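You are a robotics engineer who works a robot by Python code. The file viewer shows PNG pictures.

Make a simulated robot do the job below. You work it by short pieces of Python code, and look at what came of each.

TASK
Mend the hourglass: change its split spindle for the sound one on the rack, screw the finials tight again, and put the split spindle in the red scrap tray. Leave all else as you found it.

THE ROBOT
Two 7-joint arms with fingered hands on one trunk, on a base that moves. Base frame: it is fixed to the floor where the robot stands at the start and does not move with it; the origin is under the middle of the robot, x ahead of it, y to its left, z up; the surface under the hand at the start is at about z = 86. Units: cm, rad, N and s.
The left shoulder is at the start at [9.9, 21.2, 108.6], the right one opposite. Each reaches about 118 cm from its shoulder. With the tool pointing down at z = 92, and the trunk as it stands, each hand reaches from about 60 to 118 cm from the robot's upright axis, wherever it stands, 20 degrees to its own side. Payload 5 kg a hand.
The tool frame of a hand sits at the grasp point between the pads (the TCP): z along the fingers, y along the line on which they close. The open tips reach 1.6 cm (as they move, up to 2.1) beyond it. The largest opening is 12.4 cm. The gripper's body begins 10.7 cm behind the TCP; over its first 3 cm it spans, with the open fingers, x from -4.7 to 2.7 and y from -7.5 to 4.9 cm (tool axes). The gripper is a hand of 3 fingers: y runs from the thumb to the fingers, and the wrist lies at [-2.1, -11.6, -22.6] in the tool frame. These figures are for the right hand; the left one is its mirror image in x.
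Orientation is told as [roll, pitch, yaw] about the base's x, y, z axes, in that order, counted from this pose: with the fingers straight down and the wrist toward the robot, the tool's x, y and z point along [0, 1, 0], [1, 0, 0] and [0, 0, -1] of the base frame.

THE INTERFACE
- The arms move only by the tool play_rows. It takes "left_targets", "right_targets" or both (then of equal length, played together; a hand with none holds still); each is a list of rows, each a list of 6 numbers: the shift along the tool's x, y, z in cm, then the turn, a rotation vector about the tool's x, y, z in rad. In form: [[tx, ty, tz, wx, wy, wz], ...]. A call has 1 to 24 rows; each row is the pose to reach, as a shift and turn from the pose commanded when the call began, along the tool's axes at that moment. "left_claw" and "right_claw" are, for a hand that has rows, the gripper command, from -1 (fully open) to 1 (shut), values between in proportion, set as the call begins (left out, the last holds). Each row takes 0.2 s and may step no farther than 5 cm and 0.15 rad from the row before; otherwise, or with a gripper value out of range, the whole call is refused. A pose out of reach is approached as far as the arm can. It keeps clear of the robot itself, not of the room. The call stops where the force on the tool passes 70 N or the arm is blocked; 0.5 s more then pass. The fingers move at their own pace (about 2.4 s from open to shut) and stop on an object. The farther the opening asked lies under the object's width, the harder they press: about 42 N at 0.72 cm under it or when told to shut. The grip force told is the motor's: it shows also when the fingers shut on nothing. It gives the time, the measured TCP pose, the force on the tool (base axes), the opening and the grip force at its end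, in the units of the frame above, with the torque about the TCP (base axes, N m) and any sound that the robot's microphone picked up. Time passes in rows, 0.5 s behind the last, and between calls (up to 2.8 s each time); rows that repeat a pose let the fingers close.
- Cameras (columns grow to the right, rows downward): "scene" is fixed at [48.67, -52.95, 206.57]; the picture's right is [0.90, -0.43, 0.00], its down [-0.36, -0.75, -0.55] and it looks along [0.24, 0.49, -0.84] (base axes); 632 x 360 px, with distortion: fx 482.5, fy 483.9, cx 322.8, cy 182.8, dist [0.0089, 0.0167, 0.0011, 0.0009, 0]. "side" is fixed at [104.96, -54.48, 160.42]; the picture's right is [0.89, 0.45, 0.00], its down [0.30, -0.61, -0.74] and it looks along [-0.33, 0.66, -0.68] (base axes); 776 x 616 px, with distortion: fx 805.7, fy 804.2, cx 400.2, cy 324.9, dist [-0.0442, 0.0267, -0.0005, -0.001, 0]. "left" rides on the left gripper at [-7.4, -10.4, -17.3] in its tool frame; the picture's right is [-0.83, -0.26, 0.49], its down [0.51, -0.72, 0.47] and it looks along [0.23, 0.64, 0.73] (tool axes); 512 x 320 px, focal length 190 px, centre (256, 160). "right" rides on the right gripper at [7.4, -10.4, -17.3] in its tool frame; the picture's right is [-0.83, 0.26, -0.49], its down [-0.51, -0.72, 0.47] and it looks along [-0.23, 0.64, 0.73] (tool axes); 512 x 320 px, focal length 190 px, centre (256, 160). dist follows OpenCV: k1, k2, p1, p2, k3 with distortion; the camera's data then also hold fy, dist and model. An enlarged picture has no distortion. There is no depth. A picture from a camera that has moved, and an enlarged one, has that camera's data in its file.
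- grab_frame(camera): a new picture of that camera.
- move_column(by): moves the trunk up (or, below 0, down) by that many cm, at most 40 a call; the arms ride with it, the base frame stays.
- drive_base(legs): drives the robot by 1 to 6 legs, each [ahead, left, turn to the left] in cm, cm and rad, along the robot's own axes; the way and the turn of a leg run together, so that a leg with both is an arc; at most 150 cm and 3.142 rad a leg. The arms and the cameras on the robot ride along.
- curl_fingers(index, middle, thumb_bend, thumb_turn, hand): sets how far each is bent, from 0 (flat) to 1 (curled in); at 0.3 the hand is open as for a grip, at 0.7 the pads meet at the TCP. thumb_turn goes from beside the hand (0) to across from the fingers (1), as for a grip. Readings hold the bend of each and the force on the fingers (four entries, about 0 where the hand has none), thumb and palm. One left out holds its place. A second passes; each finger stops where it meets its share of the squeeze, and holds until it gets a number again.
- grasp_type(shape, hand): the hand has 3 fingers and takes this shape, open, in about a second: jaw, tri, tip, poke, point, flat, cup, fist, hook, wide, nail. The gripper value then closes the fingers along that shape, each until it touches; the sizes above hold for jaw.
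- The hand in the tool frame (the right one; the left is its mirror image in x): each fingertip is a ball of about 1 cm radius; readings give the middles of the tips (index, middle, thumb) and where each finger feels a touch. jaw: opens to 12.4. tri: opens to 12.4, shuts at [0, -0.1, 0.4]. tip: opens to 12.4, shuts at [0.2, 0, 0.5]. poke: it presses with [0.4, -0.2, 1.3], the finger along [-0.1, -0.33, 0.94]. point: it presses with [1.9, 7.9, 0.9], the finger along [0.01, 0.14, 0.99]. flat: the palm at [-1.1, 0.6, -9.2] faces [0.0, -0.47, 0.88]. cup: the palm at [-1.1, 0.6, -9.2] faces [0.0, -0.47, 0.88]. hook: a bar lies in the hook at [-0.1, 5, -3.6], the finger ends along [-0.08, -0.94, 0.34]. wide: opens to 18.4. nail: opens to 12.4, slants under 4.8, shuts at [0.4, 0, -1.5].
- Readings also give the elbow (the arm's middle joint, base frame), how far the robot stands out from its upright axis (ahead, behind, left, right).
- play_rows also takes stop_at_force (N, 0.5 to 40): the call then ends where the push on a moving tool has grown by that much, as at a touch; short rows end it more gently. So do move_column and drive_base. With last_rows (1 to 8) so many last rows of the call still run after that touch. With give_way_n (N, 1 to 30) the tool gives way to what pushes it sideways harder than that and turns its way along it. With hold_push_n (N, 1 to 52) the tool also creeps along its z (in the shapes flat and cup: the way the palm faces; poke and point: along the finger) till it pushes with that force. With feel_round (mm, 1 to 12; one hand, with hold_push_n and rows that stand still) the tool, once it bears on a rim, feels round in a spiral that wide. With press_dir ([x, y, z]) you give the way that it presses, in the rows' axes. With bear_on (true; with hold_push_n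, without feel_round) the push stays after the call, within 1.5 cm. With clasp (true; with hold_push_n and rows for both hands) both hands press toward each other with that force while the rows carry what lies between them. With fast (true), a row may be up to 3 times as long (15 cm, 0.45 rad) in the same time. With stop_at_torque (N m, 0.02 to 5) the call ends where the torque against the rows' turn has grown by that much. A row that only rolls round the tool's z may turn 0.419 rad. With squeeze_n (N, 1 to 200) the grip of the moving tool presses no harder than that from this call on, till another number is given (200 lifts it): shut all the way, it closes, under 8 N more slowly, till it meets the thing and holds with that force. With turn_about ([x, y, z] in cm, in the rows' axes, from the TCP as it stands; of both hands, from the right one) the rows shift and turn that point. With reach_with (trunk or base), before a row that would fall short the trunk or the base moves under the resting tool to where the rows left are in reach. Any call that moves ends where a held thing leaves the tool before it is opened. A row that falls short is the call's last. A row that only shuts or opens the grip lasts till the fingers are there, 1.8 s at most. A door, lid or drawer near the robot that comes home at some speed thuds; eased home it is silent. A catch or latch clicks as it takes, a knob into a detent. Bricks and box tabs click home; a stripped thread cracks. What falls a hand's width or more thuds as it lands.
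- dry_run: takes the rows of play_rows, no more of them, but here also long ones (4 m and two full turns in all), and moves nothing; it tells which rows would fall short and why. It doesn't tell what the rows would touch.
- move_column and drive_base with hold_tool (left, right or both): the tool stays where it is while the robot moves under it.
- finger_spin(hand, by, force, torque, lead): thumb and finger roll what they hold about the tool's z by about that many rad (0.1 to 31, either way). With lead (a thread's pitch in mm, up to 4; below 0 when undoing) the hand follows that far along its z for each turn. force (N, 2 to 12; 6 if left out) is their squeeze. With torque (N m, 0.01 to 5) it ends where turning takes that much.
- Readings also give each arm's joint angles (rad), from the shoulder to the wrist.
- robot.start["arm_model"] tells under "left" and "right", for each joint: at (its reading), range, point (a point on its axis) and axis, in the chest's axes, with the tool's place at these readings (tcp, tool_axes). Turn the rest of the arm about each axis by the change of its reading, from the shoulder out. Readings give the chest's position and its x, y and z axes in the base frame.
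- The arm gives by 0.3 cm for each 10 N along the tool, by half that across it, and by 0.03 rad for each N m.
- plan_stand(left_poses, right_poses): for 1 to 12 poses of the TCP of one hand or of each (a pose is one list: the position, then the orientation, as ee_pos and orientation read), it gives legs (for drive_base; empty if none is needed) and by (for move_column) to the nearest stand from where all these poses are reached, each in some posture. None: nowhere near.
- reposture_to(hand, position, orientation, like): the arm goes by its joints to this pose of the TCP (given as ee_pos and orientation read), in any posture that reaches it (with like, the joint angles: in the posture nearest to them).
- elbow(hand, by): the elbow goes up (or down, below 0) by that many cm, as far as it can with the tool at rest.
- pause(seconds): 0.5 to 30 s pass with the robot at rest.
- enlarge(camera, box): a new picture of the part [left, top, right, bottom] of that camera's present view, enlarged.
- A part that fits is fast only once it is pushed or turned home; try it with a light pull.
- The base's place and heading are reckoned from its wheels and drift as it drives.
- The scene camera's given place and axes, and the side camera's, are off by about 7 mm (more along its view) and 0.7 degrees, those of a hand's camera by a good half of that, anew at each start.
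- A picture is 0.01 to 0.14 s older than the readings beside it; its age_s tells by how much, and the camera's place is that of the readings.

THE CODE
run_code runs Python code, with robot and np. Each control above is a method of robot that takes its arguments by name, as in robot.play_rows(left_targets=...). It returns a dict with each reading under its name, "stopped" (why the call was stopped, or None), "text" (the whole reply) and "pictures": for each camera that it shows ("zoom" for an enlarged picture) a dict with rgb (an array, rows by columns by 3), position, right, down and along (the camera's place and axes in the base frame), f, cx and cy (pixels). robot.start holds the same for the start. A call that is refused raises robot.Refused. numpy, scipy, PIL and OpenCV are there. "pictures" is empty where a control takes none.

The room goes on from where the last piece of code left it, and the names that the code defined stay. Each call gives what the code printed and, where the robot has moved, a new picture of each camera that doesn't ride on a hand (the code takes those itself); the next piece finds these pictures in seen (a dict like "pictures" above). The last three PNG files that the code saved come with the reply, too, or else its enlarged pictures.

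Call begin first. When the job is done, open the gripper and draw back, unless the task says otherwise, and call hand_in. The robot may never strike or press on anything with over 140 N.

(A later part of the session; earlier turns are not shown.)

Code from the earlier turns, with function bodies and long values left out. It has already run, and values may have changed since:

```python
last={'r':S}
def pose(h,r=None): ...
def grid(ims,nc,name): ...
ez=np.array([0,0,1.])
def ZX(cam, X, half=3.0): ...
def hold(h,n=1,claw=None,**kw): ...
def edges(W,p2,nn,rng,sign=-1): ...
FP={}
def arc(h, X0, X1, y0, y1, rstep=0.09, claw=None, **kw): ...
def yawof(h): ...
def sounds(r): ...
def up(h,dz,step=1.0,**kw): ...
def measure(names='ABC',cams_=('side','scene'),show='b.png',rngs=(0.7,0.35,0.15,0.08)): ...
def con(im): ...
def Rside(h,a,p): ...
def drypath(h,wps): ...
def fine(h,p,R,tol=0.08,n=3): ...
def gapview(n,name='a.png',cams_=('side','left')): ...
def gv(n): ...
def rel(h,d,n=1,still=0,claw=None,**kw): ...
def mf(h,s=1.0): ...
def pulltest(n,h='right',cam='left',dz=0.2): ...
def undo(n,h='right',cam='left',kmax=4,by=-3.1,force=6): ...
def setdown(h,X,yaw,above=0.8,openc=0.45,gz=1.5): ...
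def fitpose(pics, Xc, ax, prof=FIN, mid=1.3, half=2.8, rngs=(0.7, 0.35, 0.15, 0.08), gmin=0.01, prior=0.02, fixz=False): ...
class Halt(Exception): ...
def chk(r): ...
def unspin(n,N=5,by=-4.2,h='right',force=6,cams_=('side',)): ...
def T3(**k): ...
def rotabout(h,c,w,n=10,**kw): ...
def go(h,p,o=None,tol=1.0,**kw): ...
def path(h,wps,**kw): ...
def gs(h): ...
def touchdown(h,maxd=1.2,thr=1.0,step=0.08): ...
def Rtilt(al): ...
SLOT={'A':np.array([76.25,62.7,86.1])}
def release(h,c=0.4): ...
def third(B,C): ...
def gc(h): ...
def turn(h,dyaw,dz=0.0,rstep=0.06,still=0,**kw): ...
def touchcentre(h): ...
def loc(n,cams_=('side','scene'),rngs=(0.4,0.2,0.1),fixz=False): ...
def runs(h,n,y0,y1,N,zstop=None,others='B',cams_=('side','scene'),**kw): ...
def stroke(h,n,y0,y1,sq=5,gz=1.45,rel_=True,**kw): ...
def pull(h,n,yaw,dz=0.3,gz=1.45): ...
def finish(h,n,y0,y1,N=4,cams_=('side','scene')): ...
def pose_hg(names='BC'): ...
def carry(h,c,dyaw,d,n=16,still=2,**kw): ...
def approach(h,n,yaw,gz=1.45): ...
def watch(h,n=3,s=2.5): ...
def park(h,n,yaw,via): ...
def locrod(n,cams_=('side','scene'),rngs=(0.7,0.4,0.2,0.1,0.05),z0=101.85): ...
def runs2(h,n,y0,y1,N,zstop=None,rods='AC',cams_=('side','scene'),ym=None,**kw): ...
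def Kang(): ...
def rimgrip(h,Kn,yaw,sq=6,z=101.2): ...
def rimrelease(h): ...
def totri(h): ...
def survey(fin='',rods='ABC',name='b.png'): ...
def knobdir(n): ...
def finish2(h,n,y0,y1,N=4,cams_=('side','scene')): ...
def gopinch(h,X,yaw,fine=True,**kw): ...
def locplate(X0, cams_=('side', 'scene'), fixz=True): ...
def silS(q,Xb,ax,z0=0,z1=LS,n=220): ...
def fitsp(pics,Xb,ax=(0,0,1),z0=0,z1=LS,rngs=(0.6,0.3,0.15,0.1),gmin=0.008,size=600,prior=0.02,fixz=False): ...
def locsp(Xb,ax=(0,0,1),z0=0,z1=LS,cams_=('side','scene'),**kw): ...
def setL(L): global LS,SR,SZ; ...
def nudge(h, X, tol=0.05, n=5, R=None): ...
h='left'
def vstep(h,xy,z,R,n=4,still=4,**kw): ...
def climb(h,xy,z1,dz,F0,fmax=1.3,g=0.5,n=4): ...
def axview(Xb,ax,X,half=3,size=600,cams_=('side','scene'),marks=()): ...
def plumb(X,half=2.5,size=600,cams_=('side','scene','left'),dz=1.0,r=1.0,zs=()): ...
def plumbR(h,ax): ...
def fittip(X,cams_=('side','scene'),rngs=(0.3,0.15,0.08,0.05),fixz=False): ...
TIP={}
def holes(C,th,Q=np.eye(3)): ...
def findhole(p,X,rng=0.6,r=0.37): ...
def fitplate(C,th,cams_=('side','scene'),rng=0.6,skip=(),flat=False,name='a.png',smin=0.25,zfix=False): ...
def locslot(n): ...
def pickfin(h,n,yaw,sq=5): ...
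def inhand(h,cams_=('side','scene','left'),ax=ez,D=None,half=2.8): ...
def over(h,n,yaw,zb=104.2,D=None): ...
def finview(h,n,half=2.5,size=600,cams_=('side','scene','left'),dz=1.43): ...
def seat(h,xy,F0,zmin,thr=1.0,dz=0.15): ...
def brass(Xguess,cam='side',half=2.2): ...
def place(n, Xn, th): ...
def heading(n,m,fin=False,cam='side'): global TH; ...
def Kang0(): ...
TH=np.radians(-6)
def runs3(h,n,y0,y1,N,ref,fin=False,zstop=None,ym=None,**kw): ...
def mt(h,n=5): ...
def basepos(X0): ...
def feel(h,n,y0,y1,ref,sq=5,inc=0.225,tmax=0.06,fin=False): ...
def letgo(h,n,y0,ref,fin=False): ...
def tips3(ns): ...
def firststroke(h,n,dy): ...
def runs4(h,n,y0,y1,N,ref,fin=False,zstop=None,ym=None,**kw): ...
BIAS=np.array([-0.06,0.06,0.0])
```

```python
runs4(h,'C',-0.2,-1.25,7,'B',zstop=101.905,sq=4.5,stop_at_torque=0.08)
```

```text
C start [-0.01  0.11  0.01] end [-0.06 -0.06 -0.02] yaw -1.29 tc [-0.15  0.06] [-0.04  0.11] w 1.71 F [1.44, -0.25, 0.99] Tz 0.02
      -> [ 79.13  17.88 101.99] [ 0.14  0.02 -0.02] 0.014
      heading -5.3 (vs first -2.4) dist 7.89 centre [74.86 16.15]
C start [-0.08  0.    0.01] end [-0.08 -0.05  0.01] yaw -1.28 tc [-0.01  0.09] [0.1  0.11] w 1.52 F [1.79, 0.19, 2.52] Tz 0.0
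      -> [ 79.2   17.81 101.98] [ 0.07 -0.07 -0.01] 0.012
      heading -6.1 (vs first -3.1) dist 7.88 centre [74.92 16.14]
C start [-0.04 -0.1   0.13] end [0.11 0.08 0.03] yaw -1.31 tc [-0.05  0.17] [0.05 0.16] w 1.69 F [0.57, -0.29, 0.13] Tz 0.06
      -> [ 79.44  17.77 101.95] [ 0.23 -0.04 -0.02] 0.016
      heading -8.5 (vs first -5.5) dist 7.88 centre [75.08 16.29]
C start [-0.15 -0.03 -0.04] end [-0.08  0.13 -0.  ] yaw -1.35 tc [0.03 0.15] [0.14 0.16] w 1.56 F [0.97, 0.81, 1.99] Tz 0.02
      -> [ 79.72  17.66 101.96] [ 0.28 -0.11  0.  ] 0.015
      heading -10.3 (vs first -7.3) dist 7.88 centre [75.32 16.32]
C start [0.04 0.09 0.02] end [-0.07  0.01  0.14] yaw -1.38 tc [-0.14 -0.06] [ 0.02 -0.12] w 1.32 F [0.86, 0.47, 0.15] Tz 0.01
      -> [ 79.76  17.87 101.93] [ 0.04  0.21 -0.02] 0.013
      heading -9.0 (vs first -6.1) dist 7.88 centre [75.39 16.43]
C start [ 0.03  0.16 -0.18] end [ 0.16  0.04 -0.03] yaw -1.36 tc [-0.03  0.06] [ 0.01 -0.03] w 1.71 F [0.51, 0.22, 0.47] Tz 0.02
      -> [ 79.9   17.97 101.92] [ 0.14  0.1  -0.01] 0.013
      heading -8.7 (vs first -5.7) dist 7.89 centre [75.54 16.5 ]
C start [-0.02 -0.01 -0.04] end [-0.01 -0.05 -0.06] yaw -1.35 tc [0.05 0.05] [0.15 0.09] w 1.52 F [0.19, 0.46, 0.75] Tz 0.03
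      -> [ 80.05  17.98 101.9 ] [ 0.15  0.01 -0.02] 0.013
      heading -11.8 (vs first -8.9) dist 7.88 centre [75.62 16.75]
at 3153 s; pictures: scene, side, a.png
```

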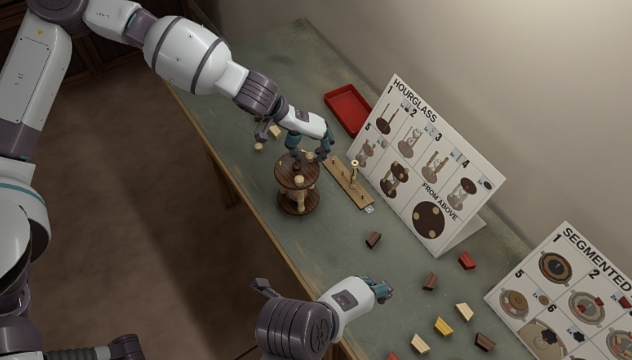

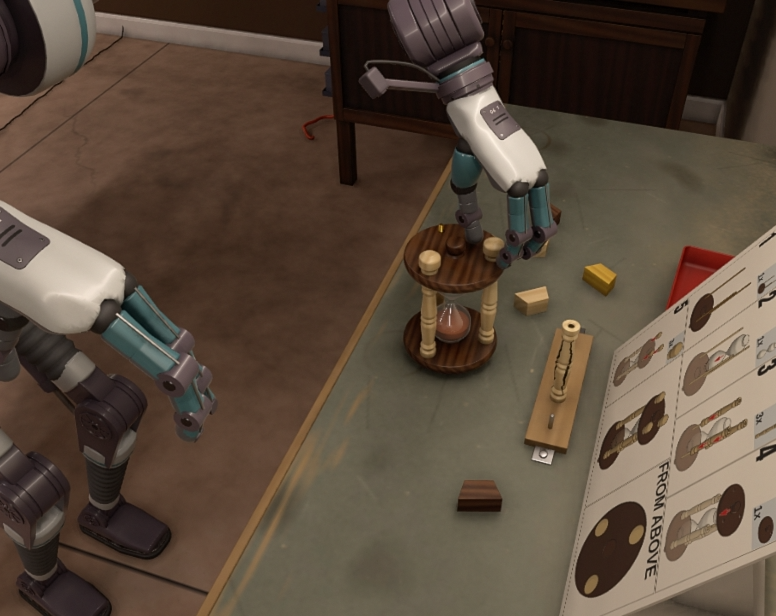

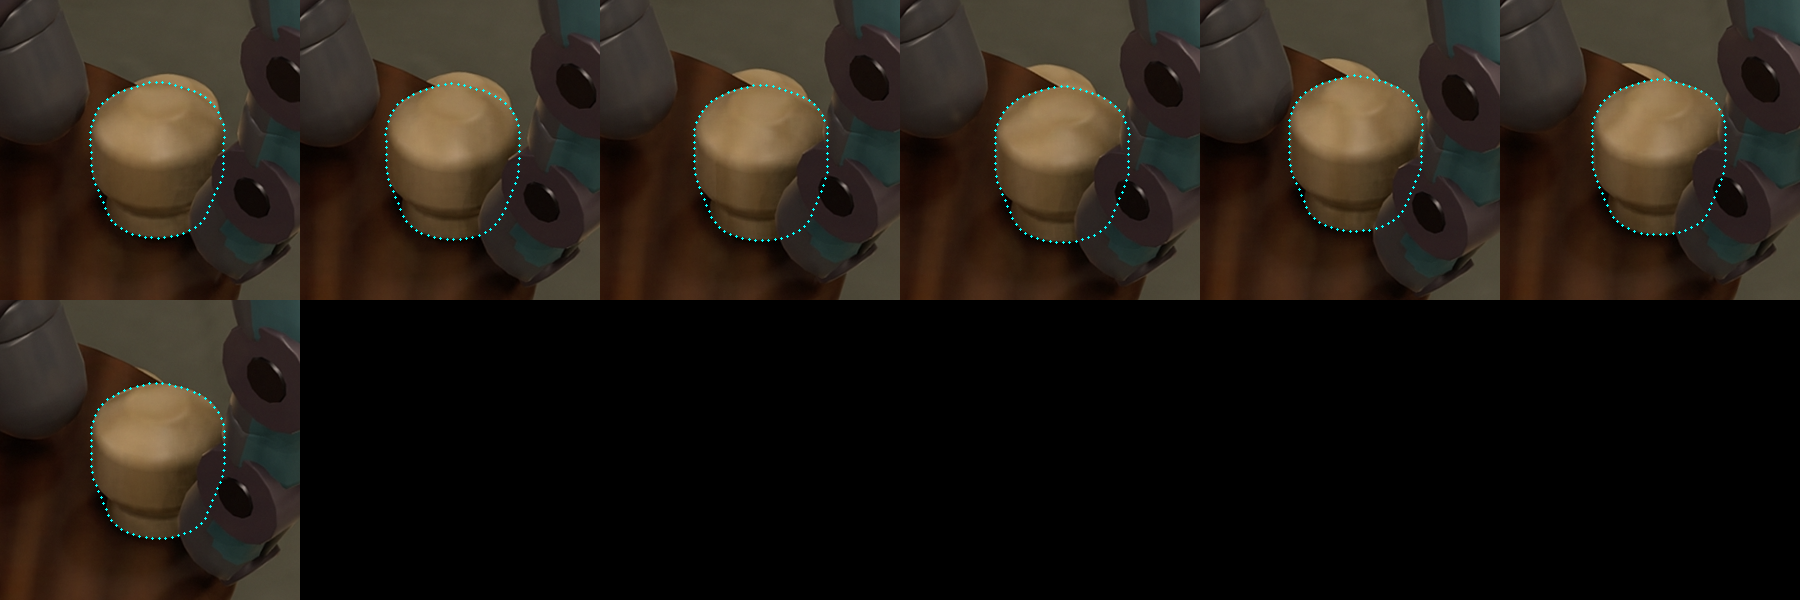

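```python
ims=[]
for k in range(3):
    a=float(np.clip(Kang0(),-0.35,0.35))
    hit,T0=feel(h,'C',-0.2+a,-1.25+a,'B',inc=0.35)
    ims+=letgo(h,'C',-0.2+a,'B')
    if hit: break
grid(ims,6,'a.png')
```

```text
yaw -0.70 Tz 0.037 [0.51, 0.05, 0.63] [3.0, 3.5, 0.0, 0.1, 4.7, 0.1]
  yaw -1.06 Tz 0.044 [0.04, -0.19, -0.12] [1.9, 3.0, 0.1, 0.0, 4.0, 0.0]
    again 0.014
  yaw -1.40 Tz 0.009 [-0.06, -0.11, 0.15] [1.7, 3.2, 0.0, 0.1, 4.0, 0.1]
      -> [ 80.31  17.71 101.91] [ 0.26 -0.27  0.01] 0.019
      heading -14.6 (vs first -11.7) dist 7.88 centre [75.82 16.7 ]
  yaw -0.75 Tz 0.037 [1.18, 0.5, -0.17] [4.1, 4.4, 0.0, 0.0, 6.0, 0.0]
  yaw -1.10 Tz 0.052 [0.99, 0.03, 0.29] [4.4, 4.4, 0.0, 0.0, 5.6, 0.0]
    again 0.058
      -> [ 80.28  17.61 101.89] [-0.03 -0.1  -0.02] 0.012
      heading -15.8 (vs first -12.8) dist 7.87 centre [75.77 16.68]
at 3214 s; pictures: scene, side, a.png
```

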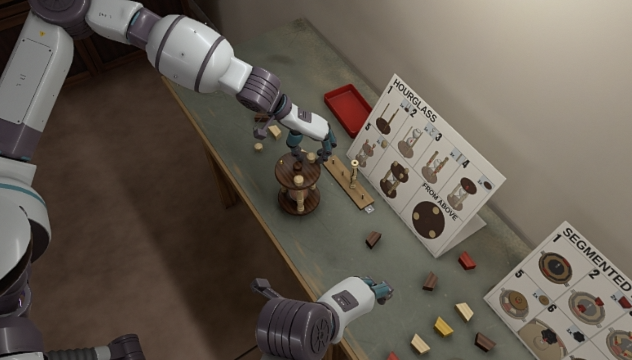

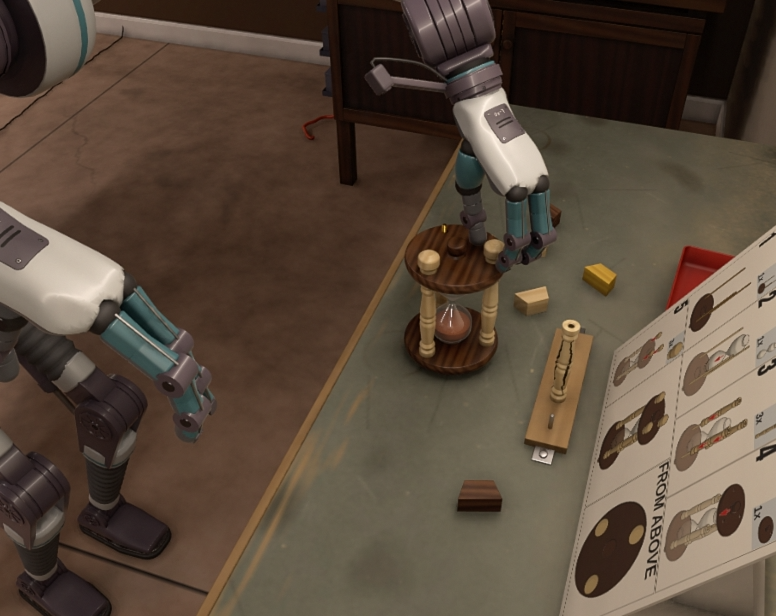

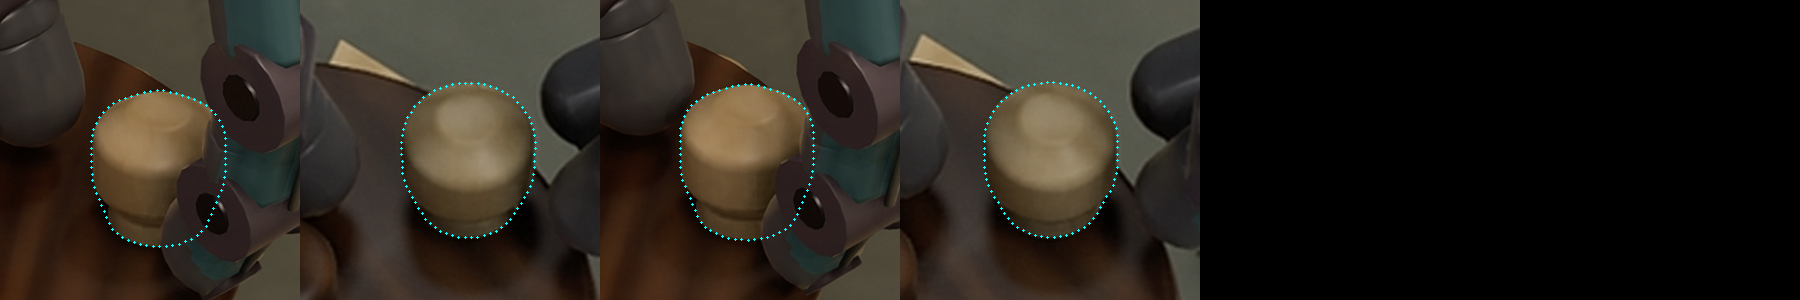

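```python
def feel(h,n,y0,y1,ref,sq=5,inc=0.225,tmax=0.06,fin=False,press=0.0,ns=6):
    X=FP[n]+1.45*ez+BIAS
    if abs(yawof(h)-y0)>0.03: chk(arc(h,X,X,yawof(h),y0,0.1))
    nudge(h,X,tol=0.1,n=3); T0=mt(h,10)
    chk(hold(h,8,1.0,squeeze_n=sq)); hit=False; print('  T0 %.3f'%T0)
    if press: rel(h,[0,0,-press],2,2)
    while yawof(h)>y1+0.05:
        r=turn(h,max(-inc,y1-yawof(h)),dz=-0.003,rstep=0.05,still=2); T=mt(h,ns)-T0
        print('  yaw %.2f Tz %.3f'%(yawof(h),T),last['r'][h+'_mean force'],last['r'][h+'_finger forces'])
        if T>tmax: hit=True; break
    return hit,T0
ims=[]
for k in range(2):
    a=float(np.clip(Kang0(),-0.35,0.35))
    hit,T0=feel(h,'C',-0.2+a,-1.25+a,'B',inc=0.26,tmax=0.065)
    t0=TH; ims+=letgo(h,'C',-0.2+a,'B')
    if hit or abs(TH-t0)>np.radians(6): break
grid(ims,4,'a.png')
```

```text
T0 0.013
  yaw -0.66 Tz 0.042 [0.55, -0.43, -0.63] [4.2, 3.7, 0.0, 0.0, 6.0, 0.1]
  yaw -0.92 Tz 0.049 [0.46, -0.73, -1.09] [4.6, 3.1, 0.0, 0.1, 5.9, 0.0]
  yaw -1.18 Tz 0.067 [0.27, -1.13, 0.1] [4.3, 4.8, 0.0, 0.0, 6.2, 0.0]
      -> [ 80.3   17.54 101.89] [ 0.02 -0.07  0.  ] 0.012
      heading -17.7 (vs first -14.8) dist 7.88 centre [75.77 16.77]
at 3244 s; pictures: scene, side, a.png
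```

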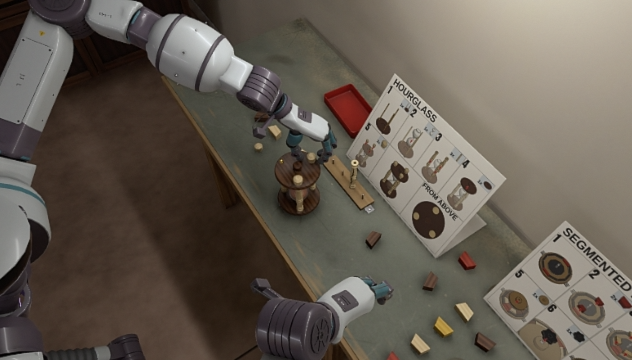

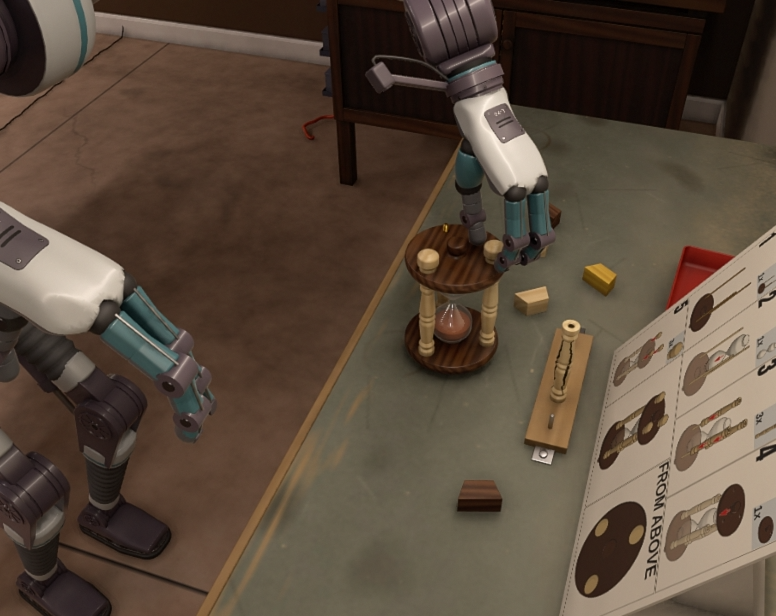

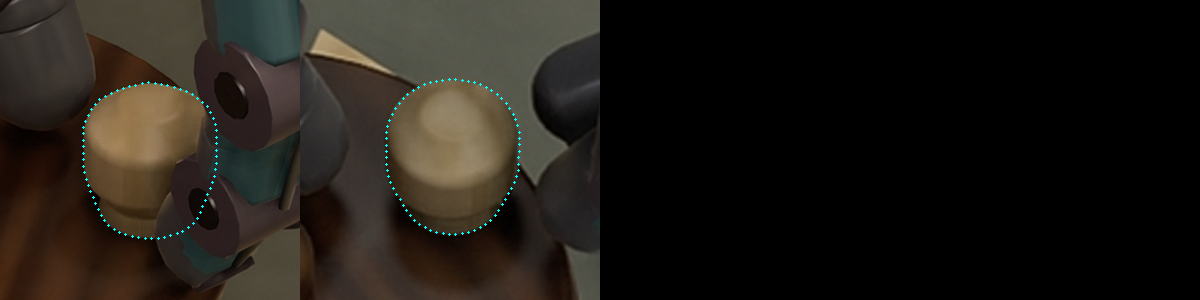

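```python
up(h,3,step=0.8); up(h,7,step=2); go(h,[74,40,113],[0,0,-0.8],step=3)
Kn,a=survey('AC','B')
IM=tips3('B'); print(np.degrees(knobdir('B')))
B=FP['B']
for ya,yb in [(-1.95,-3.05),(-1.7,-2.8),(0.55,1.65)]:
    print(ya,yb,drypath(h,[([72,39,112],[0,0,ya/2]),([72,39,110],[0,0,ya]),([72,39,88.1],[0,0,ya]),([72,39,110],[0,0,ya]),(B+8*ez,[0,0,ya]),(B+2*ez,[0,0,ya]),(B+2*ez,[0,0,(ya+yb)/2]),(B+2*ez,[0,0,yb])]))
```

```text
A [ 74.14  12.54 101.84] 0.012
C [ 80.31  17.57 101.87] 0.012
rod B [ 72.89  20.34 101.85] 0.015
[np.float64(7.9), np.float64(7.92), np.float64(7.96)]
K [75.78 16.81  0.  ] moved [1.75 2.35] turned -15.1
B [ 72.85  20.42 102.83] 0.016
-50.80308853271761
-1.95 -3.05 every row is in reach
-1.7 -2.8 every row is in reach
0.55 1.65 every row is in reach
at 3249 s; pictures: scene, side, b.png
```

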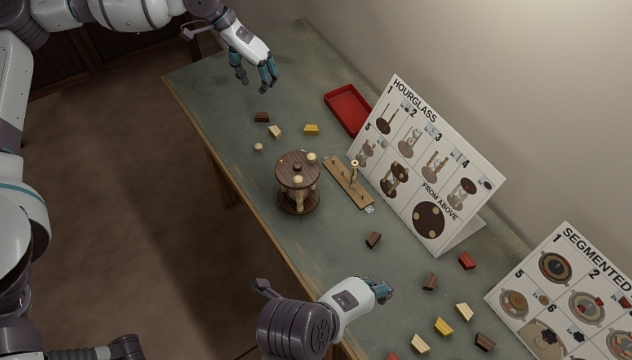

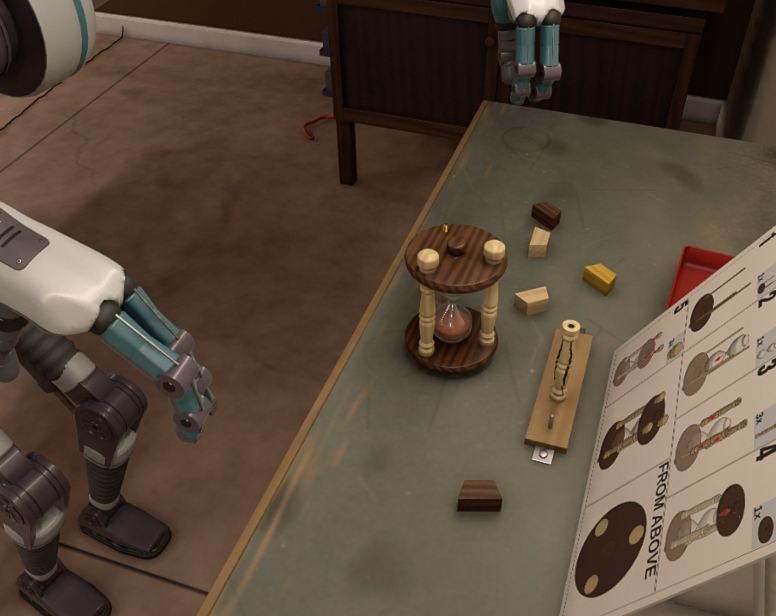

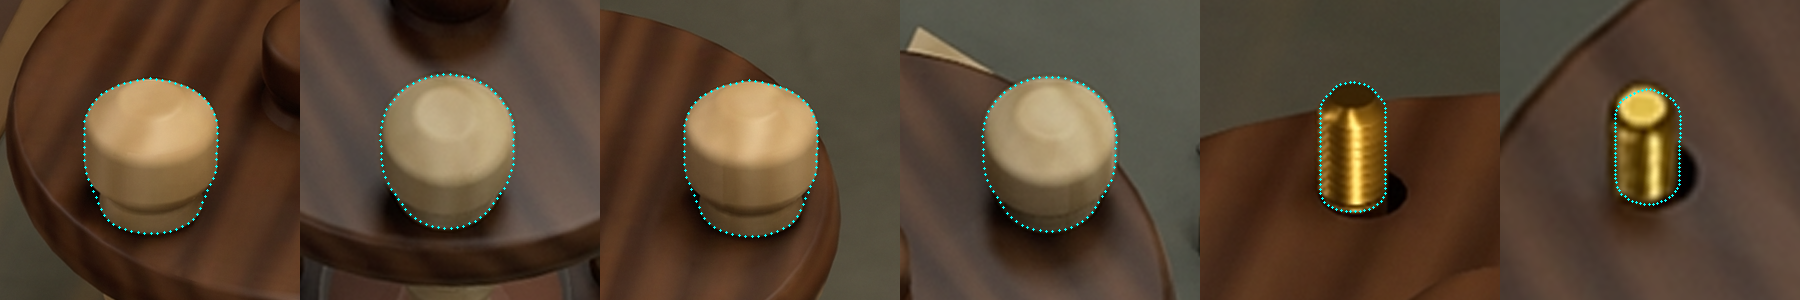

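```python
X,ims=locslot('B'); SLOT['B']=X
pickfin(h,'B',-0.6)
up(h,110-pose(h)[0][2],step=2); c=gc(h); chk(arc(h,c,c,yawof(h),-1.97,0.06)); gs(h)
over(h,'B',-1.97,zb=104.2,D=np.array([0.0,0.0,0]))
print(last['r']['left_joint angles'],last['r']['left_elbow'])
grid(finview(h,'B',dz=1.45),3,'a.png')
```

```text
B [72.   38.95 86.21] 0.009
[ 0.07 -0.01  0.01]
  w 1.77 [[-1.12, 2.01, 0.47], [1.31, 1.6, 0.48], [0.0, -1.86, 0.23]] [[-0.81, 1.3, 0.4], [0.73, 1.17, 0.52], [-0.01, -0.99, 0.34]] [2.2, 0.6, 0.0, 0.1, 2.7, 0.1] [-0.11  0.27]
  w 1.85 [[-1.12, 2.01, 0.47], [1.31, 1.6, 0.48], [0.0, -1.86, 0.23]] [[-0.75, 1.27, 0.59], [0.7, 1.11, 0.53], [0.11, -0.99, 0.27]] [2.0, 0.7, 0.0, 0.0, 2.5, 0.0] [-0.12  0.22]
  w 1.85 [[-1.12, 2.01, 0.47], [1.31, 1.6, 0.48], [0.0, -1.86, 0.23]] [[-0.83, 1.4, 0.56], [0.76, 1.09, 0.5], [0.1, -1.02, 0.28]] [1.8, 0.7, 0.0, 0.1, 2.6, 0.1] [-0.17  0.27]
  grip 1.85 [[-1.12, 2.01, 0.47], [1.31, 1.6, 0.48], [0.0, -1.86, 0.23]] [2.0, 0.7, 0.1, 0.1, 2.5, 0.0]
[ 72.68  20.37 105.66]
  grip 1.85 [[-1.12, 2.01, 0.47], [1.31, 1.6, 0.48], [0.0, -1.86, 0.23]] [2.0, 0.8, 0.0, 0.1, 2.4, 0.0]
[-0.635, 2.347, 1.129, 1.496, 2.512, -1.347, -1.463] [41.67, 52.93, 132.88]
at 3293 s; pictures: scene, side, a.png
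```

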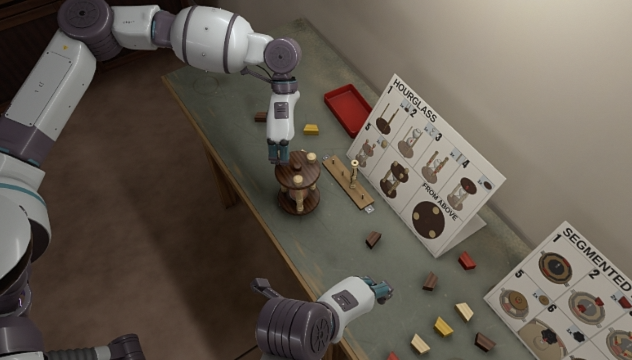

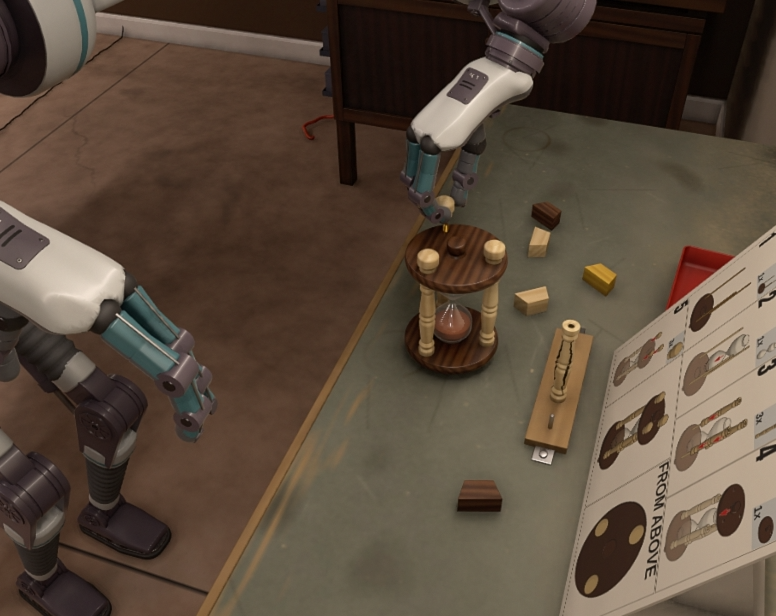

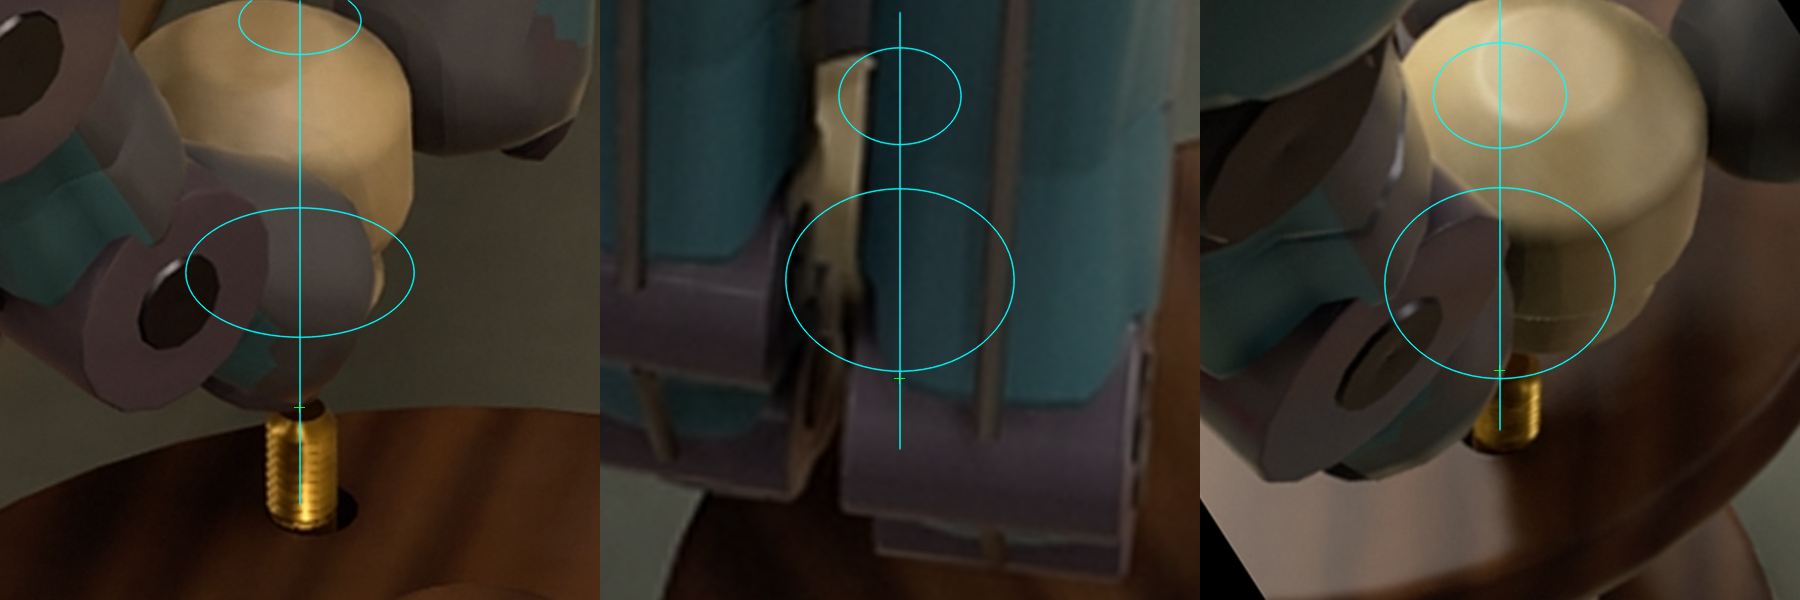

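```python
c=gc(h)+[0.2,0,0]; chk(arc(h,gc(h),c,yawof(h),-3.0,0.06)); print(nudge(h,c-0.4*ez,tol=0.07)); gs(h); print(gc(h),last['r']['left_orientation'],last['r']['left_joint angles'])
grid(finview(h,'B',dz=1.45),3,'a.png')
```

```text
[ 0.   -0.01 -0.02]
  grip 1.85 [[-1.12, 2.01, 0.47], [1.31, 1.6, 0.48], [0.0, -1.86, 0.23]] [2.0, 0.8, 0.0, 0.0, 2.5, 0.0]
[ 72.88  20.38 105.28] [-0.005, -0.001, -2.993] [-0.717, 2.564, 1.196, 1.316, 2.363, -1.901, -2.267]
at 3299 s; pictures: scene, side, a.png
```

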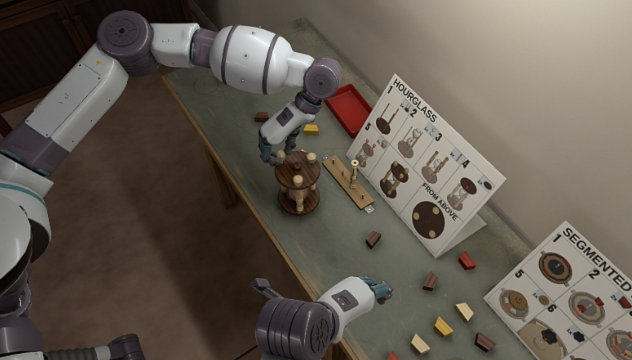

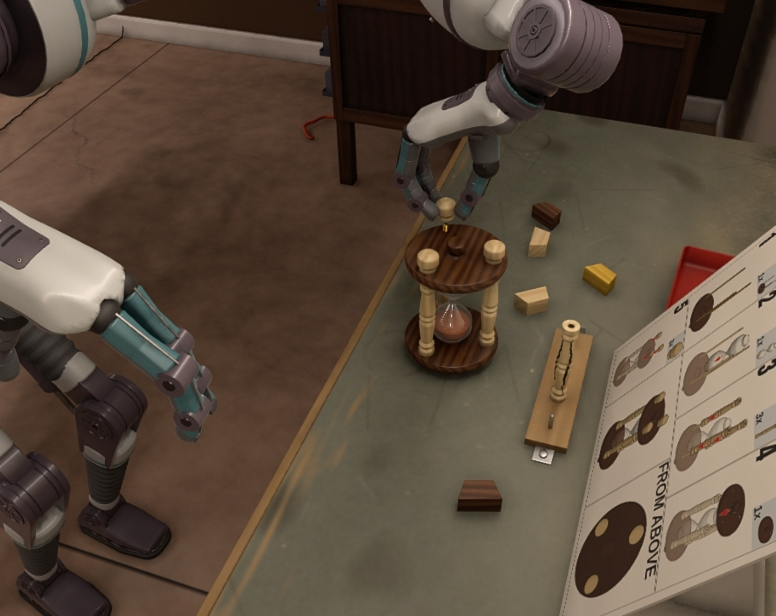

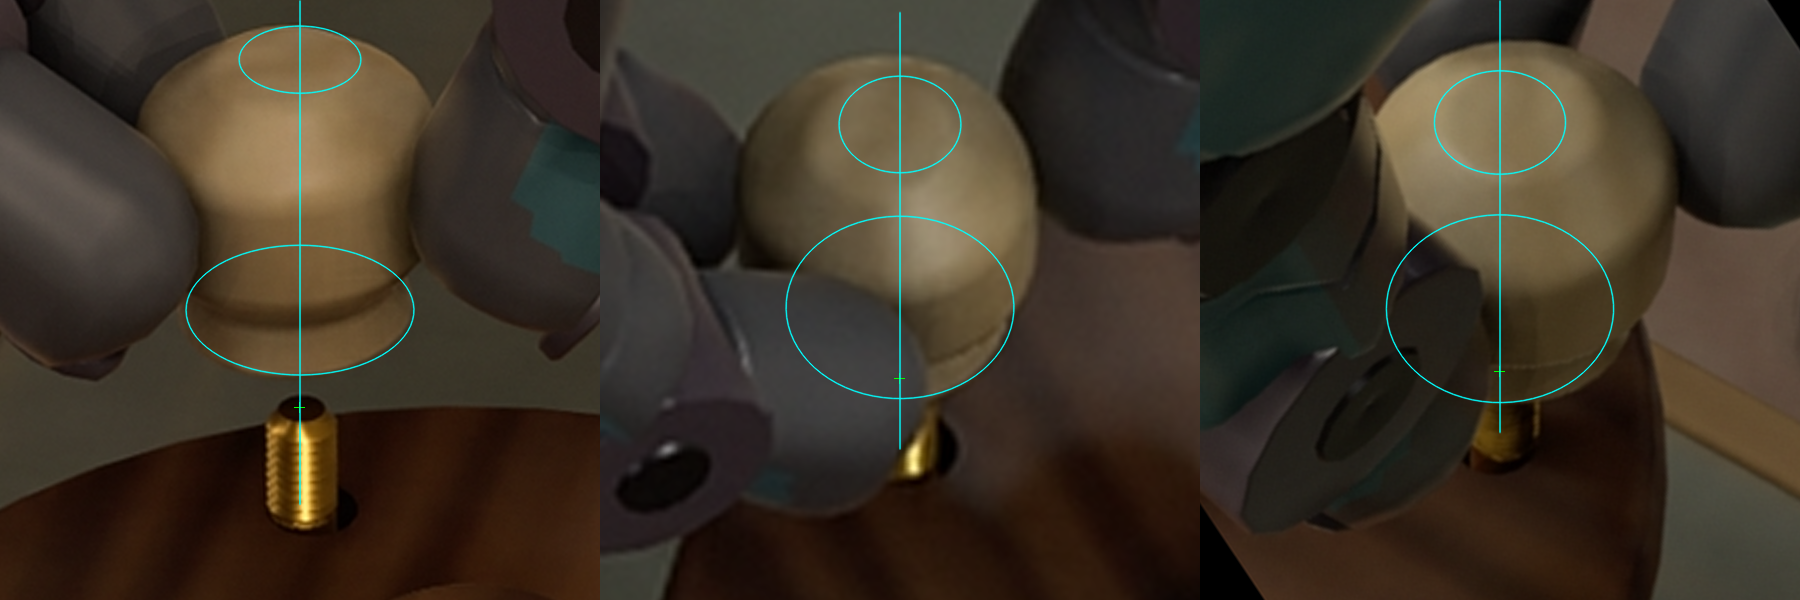

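```python
F0=mf(h,1.5); xy=np.array([72.96,20.31])
f=seat(h,xy,F0,103.4,thr=1.2,dz=0.14)
grid(finview(h,'B',dz=1.45),3,'a.png')
```

```text
[ 72.92  20.37 105.07] [0.   0.07 0.07] [2.0, 0.8, 0.0, 0.1, 2.3, 0.1]
[ 72.95  20.46 104.78] [0.1  0.27 0.1 ] [2.0, 0.9, 0.0, 0.0, 2.3, 0.0]
[ 72.92  20.25 104.54] [-0.01  0.18  0.16] [2.1, 0.8, 0.1, 0.0, 2.3, 0.0]
[ 73.13  20.33 104.69] [0.32 0.1  0.05] [2.0, 0.9, 0.0, 0.0, 2.3, 0.0]
[ 72.9   20.29 104.41] [ 0.16 -0.16 -0.07] [2.0, 0.8, 0.0, 0.1, 2.4, 0.1]
[ 72.85  20.28 104.28] [ 0.28 -0.08  0.02] [2.0, 0.8, 0.1, 0.0, 2.4, 0.0]
[ 73.11  20.13 104.19] [ 0.85 -0.15  0.4 ] [1.0, 0.7, 0.0, 0.0, 2.5, 0.0]
[ 72.95  20.26 104.22] [ 0.89 -1.21  2.29] [1.6, 1.7, 0.0, 0.0, 4.1, 0.1]
at 3313 s; pictures: scene, side, a.png
```

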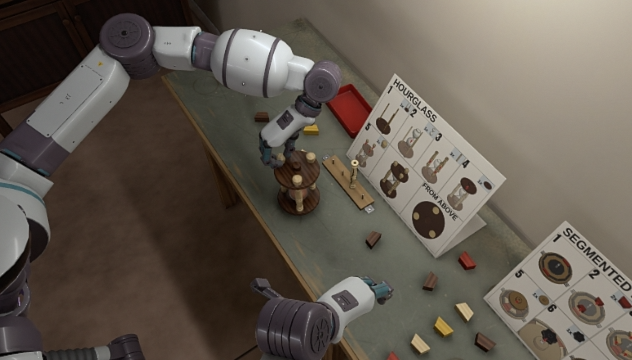

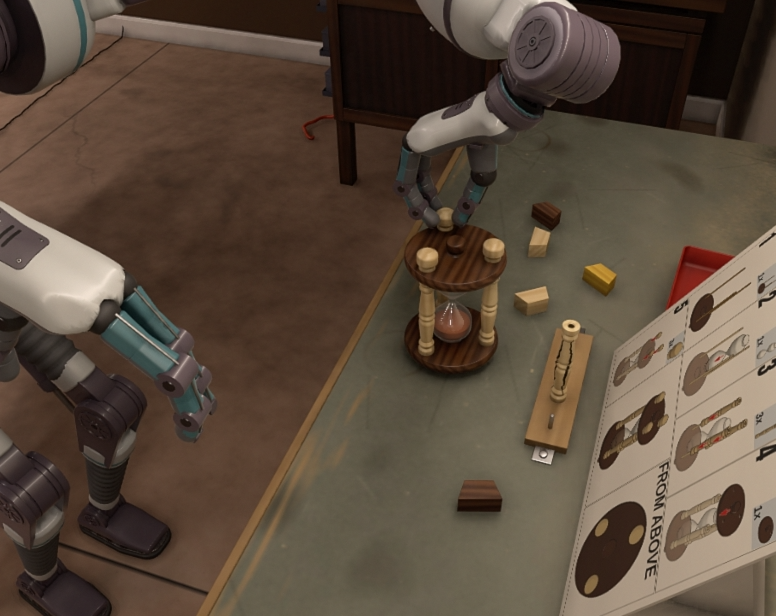

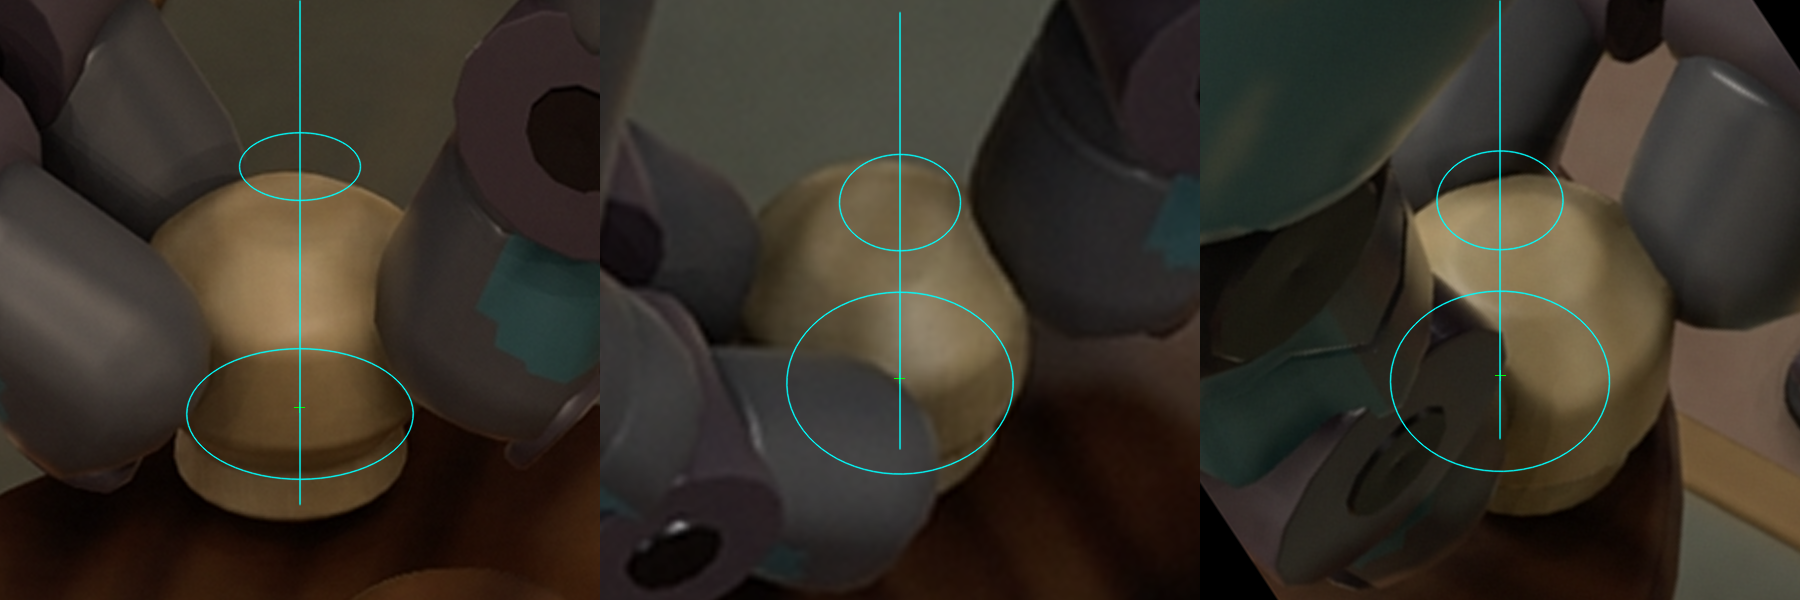

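```python
gs(h); hold(h,3,0.62); hold(h,3,0.45); gs(h); print(mf(h)-F0)
FP['B']=np.r_[TIP['B'][:2],102.25]
X,e,ims=loc('B'); print(X,e)
Xc,ax,e,ims2=fitpose([ZX(c_,X+1.3*ez,2.8) for c_ in ('side','scene','left')],X+1.3*ez,ez,rngs=(0.25,0.15,0.08)); print(Xc-1.3*ax,np.degrees(ax[:2]),e)
grid(finview(h,'B',dz=gc(h)[2]-102.25),3,'a.png')
```

```text
grip 1.49 [[-1.24, 1.76, 0.46], [1.32, 1.5, 0.42], [0.05, -1.57, 0.24]] [1.6, 1.8, 0.0, 0.1, 4.1, 0.0]
  grip 3.32 [[-1.23, 2.6, 0.51], [1.19, 2.72, 0.54], [0.03, -2.8, 0.43]] [0.0, 0.0, 0.0, 0.0, 0.0, 0.0]
[-0.01  0.2   0.36]
[ 72.86  20.39 102.25] 0.012631103097063456
[ 72.83  20.37 102.25] [1.53 1.25] 0.017085397911760888
at 3317 s; pictures: scene, side, a.png
```

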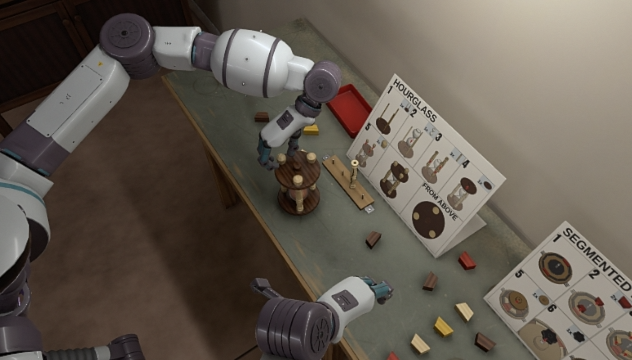

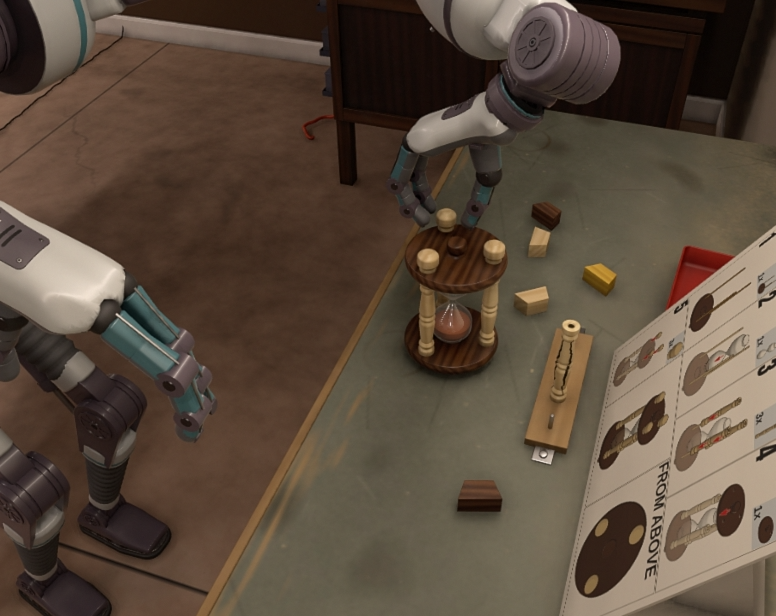

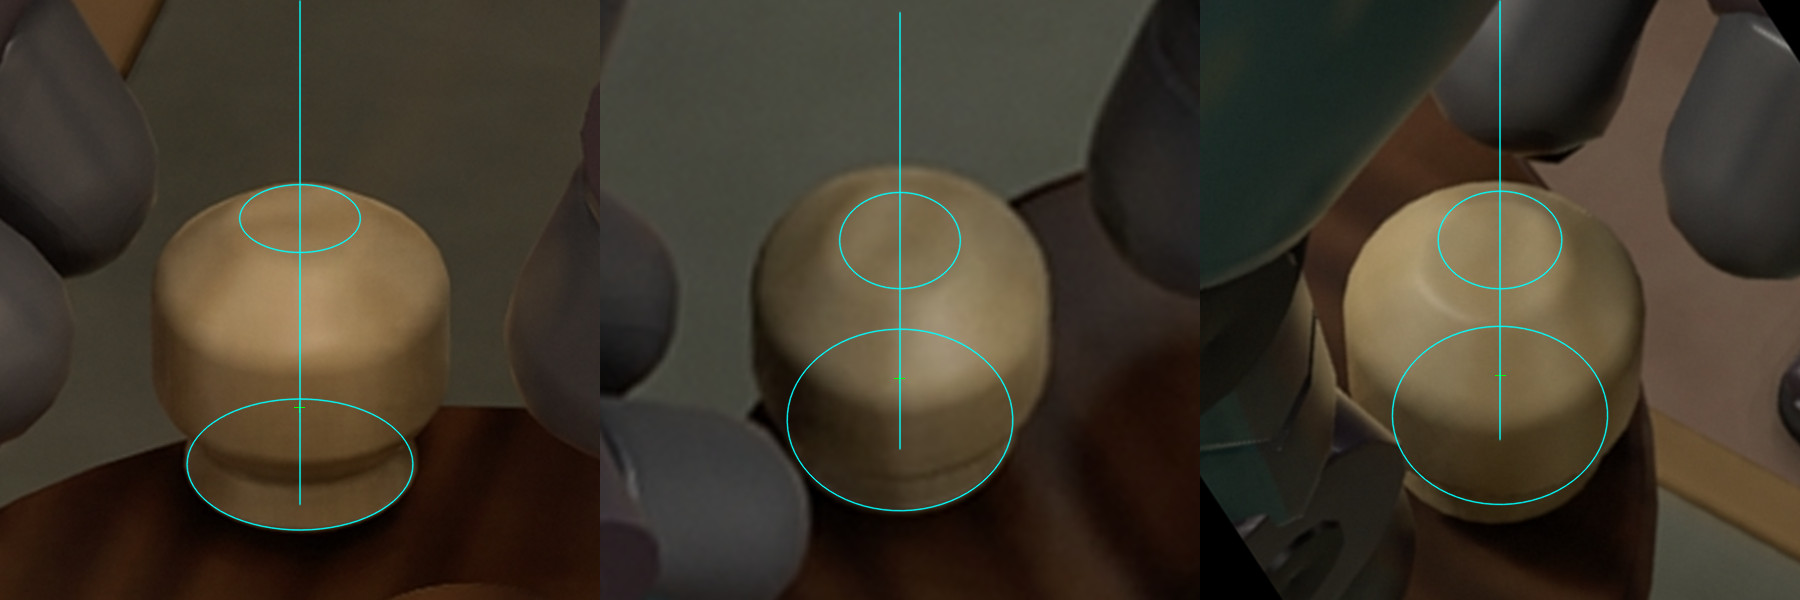

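```python
FP['B']=X; BIAS=np.array([-0.11,-0.04,-0.15])
Xg=FP['B']+1.45*ez+BIAS
chk(arc(h,gc(h),Xg,yawof(h),-1.97,0.08)); print(nudge(h,Xg,tol=0.08)); F0=mf(h,1.5)
hold(h,8,1.0,squeeze_n=4.5); watch(h,1,1.0); print(mf(h)-F0)
for i in range(3):
    f=mf(h)-F0
    if f[2]>0.8: break
    rel(h,[0,0,-0.06],1,3)
print(f,gc(h))
took=firststroke(h,'B',-1.06); print(took)
hold(h,2,0.62); hold(h,2,0.45)
X,e,ims=loc('B'); print(X,e); grid(ims,2,'a.png')
```

```text
[-0.03  0.07  0.01]
  w 1.63 [[-1.21, 1.38, 0.51], [1.33, 1.4, 0.54], [-0.05, -2.27, 0.46]] [[-0.67, 0.8, 0.5], [0.72, 0.72, 0.47], [0.05, -1.42, 0.45]] [1.7, 2.9, 0.0, 0.0, 3.6, 0.0] [-0.03 -0.22]
[-0.77 -0.39  0.14]
[-0.56  0.39  1.89] [ 72.77  20.3  103.51]
yaw -2.33 [ 72.67  20.41 103.41] [0.09 0.78 2.58] [-0.01, -0.01, -0.01] [1.4, 3.5, 0.1, 0.1, 4.7, 0.0]
yaw -2.67 [ 72.71  20.38 103.37] [-0.15 -0.13  1.34] [0.0, 0.03, 0.02] [2.2, 2.3, 0.1, 0.1, 3.8, 0.0]
yaw -3.03 [ 72.78  20.22 103.31] [-1.36  0.8   0.84] [-0.02, 0.05, -0.01] [1.7, 0.7, 0.0, 0.1, 1.5, 0.0]
[-0.87  0.51 -0.42] [-0.58  0.03  0.04] [ 72.92  20.39 103.33]
[-0.46 -0.2  -1.06] [ 72.68  20.41 103.63]
[-2.05  0.82  1.38]
True
[ 72.94  20.71 102.25] 0.013042277149964056
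at 3352 s; pictures: scene, side, a.png
```

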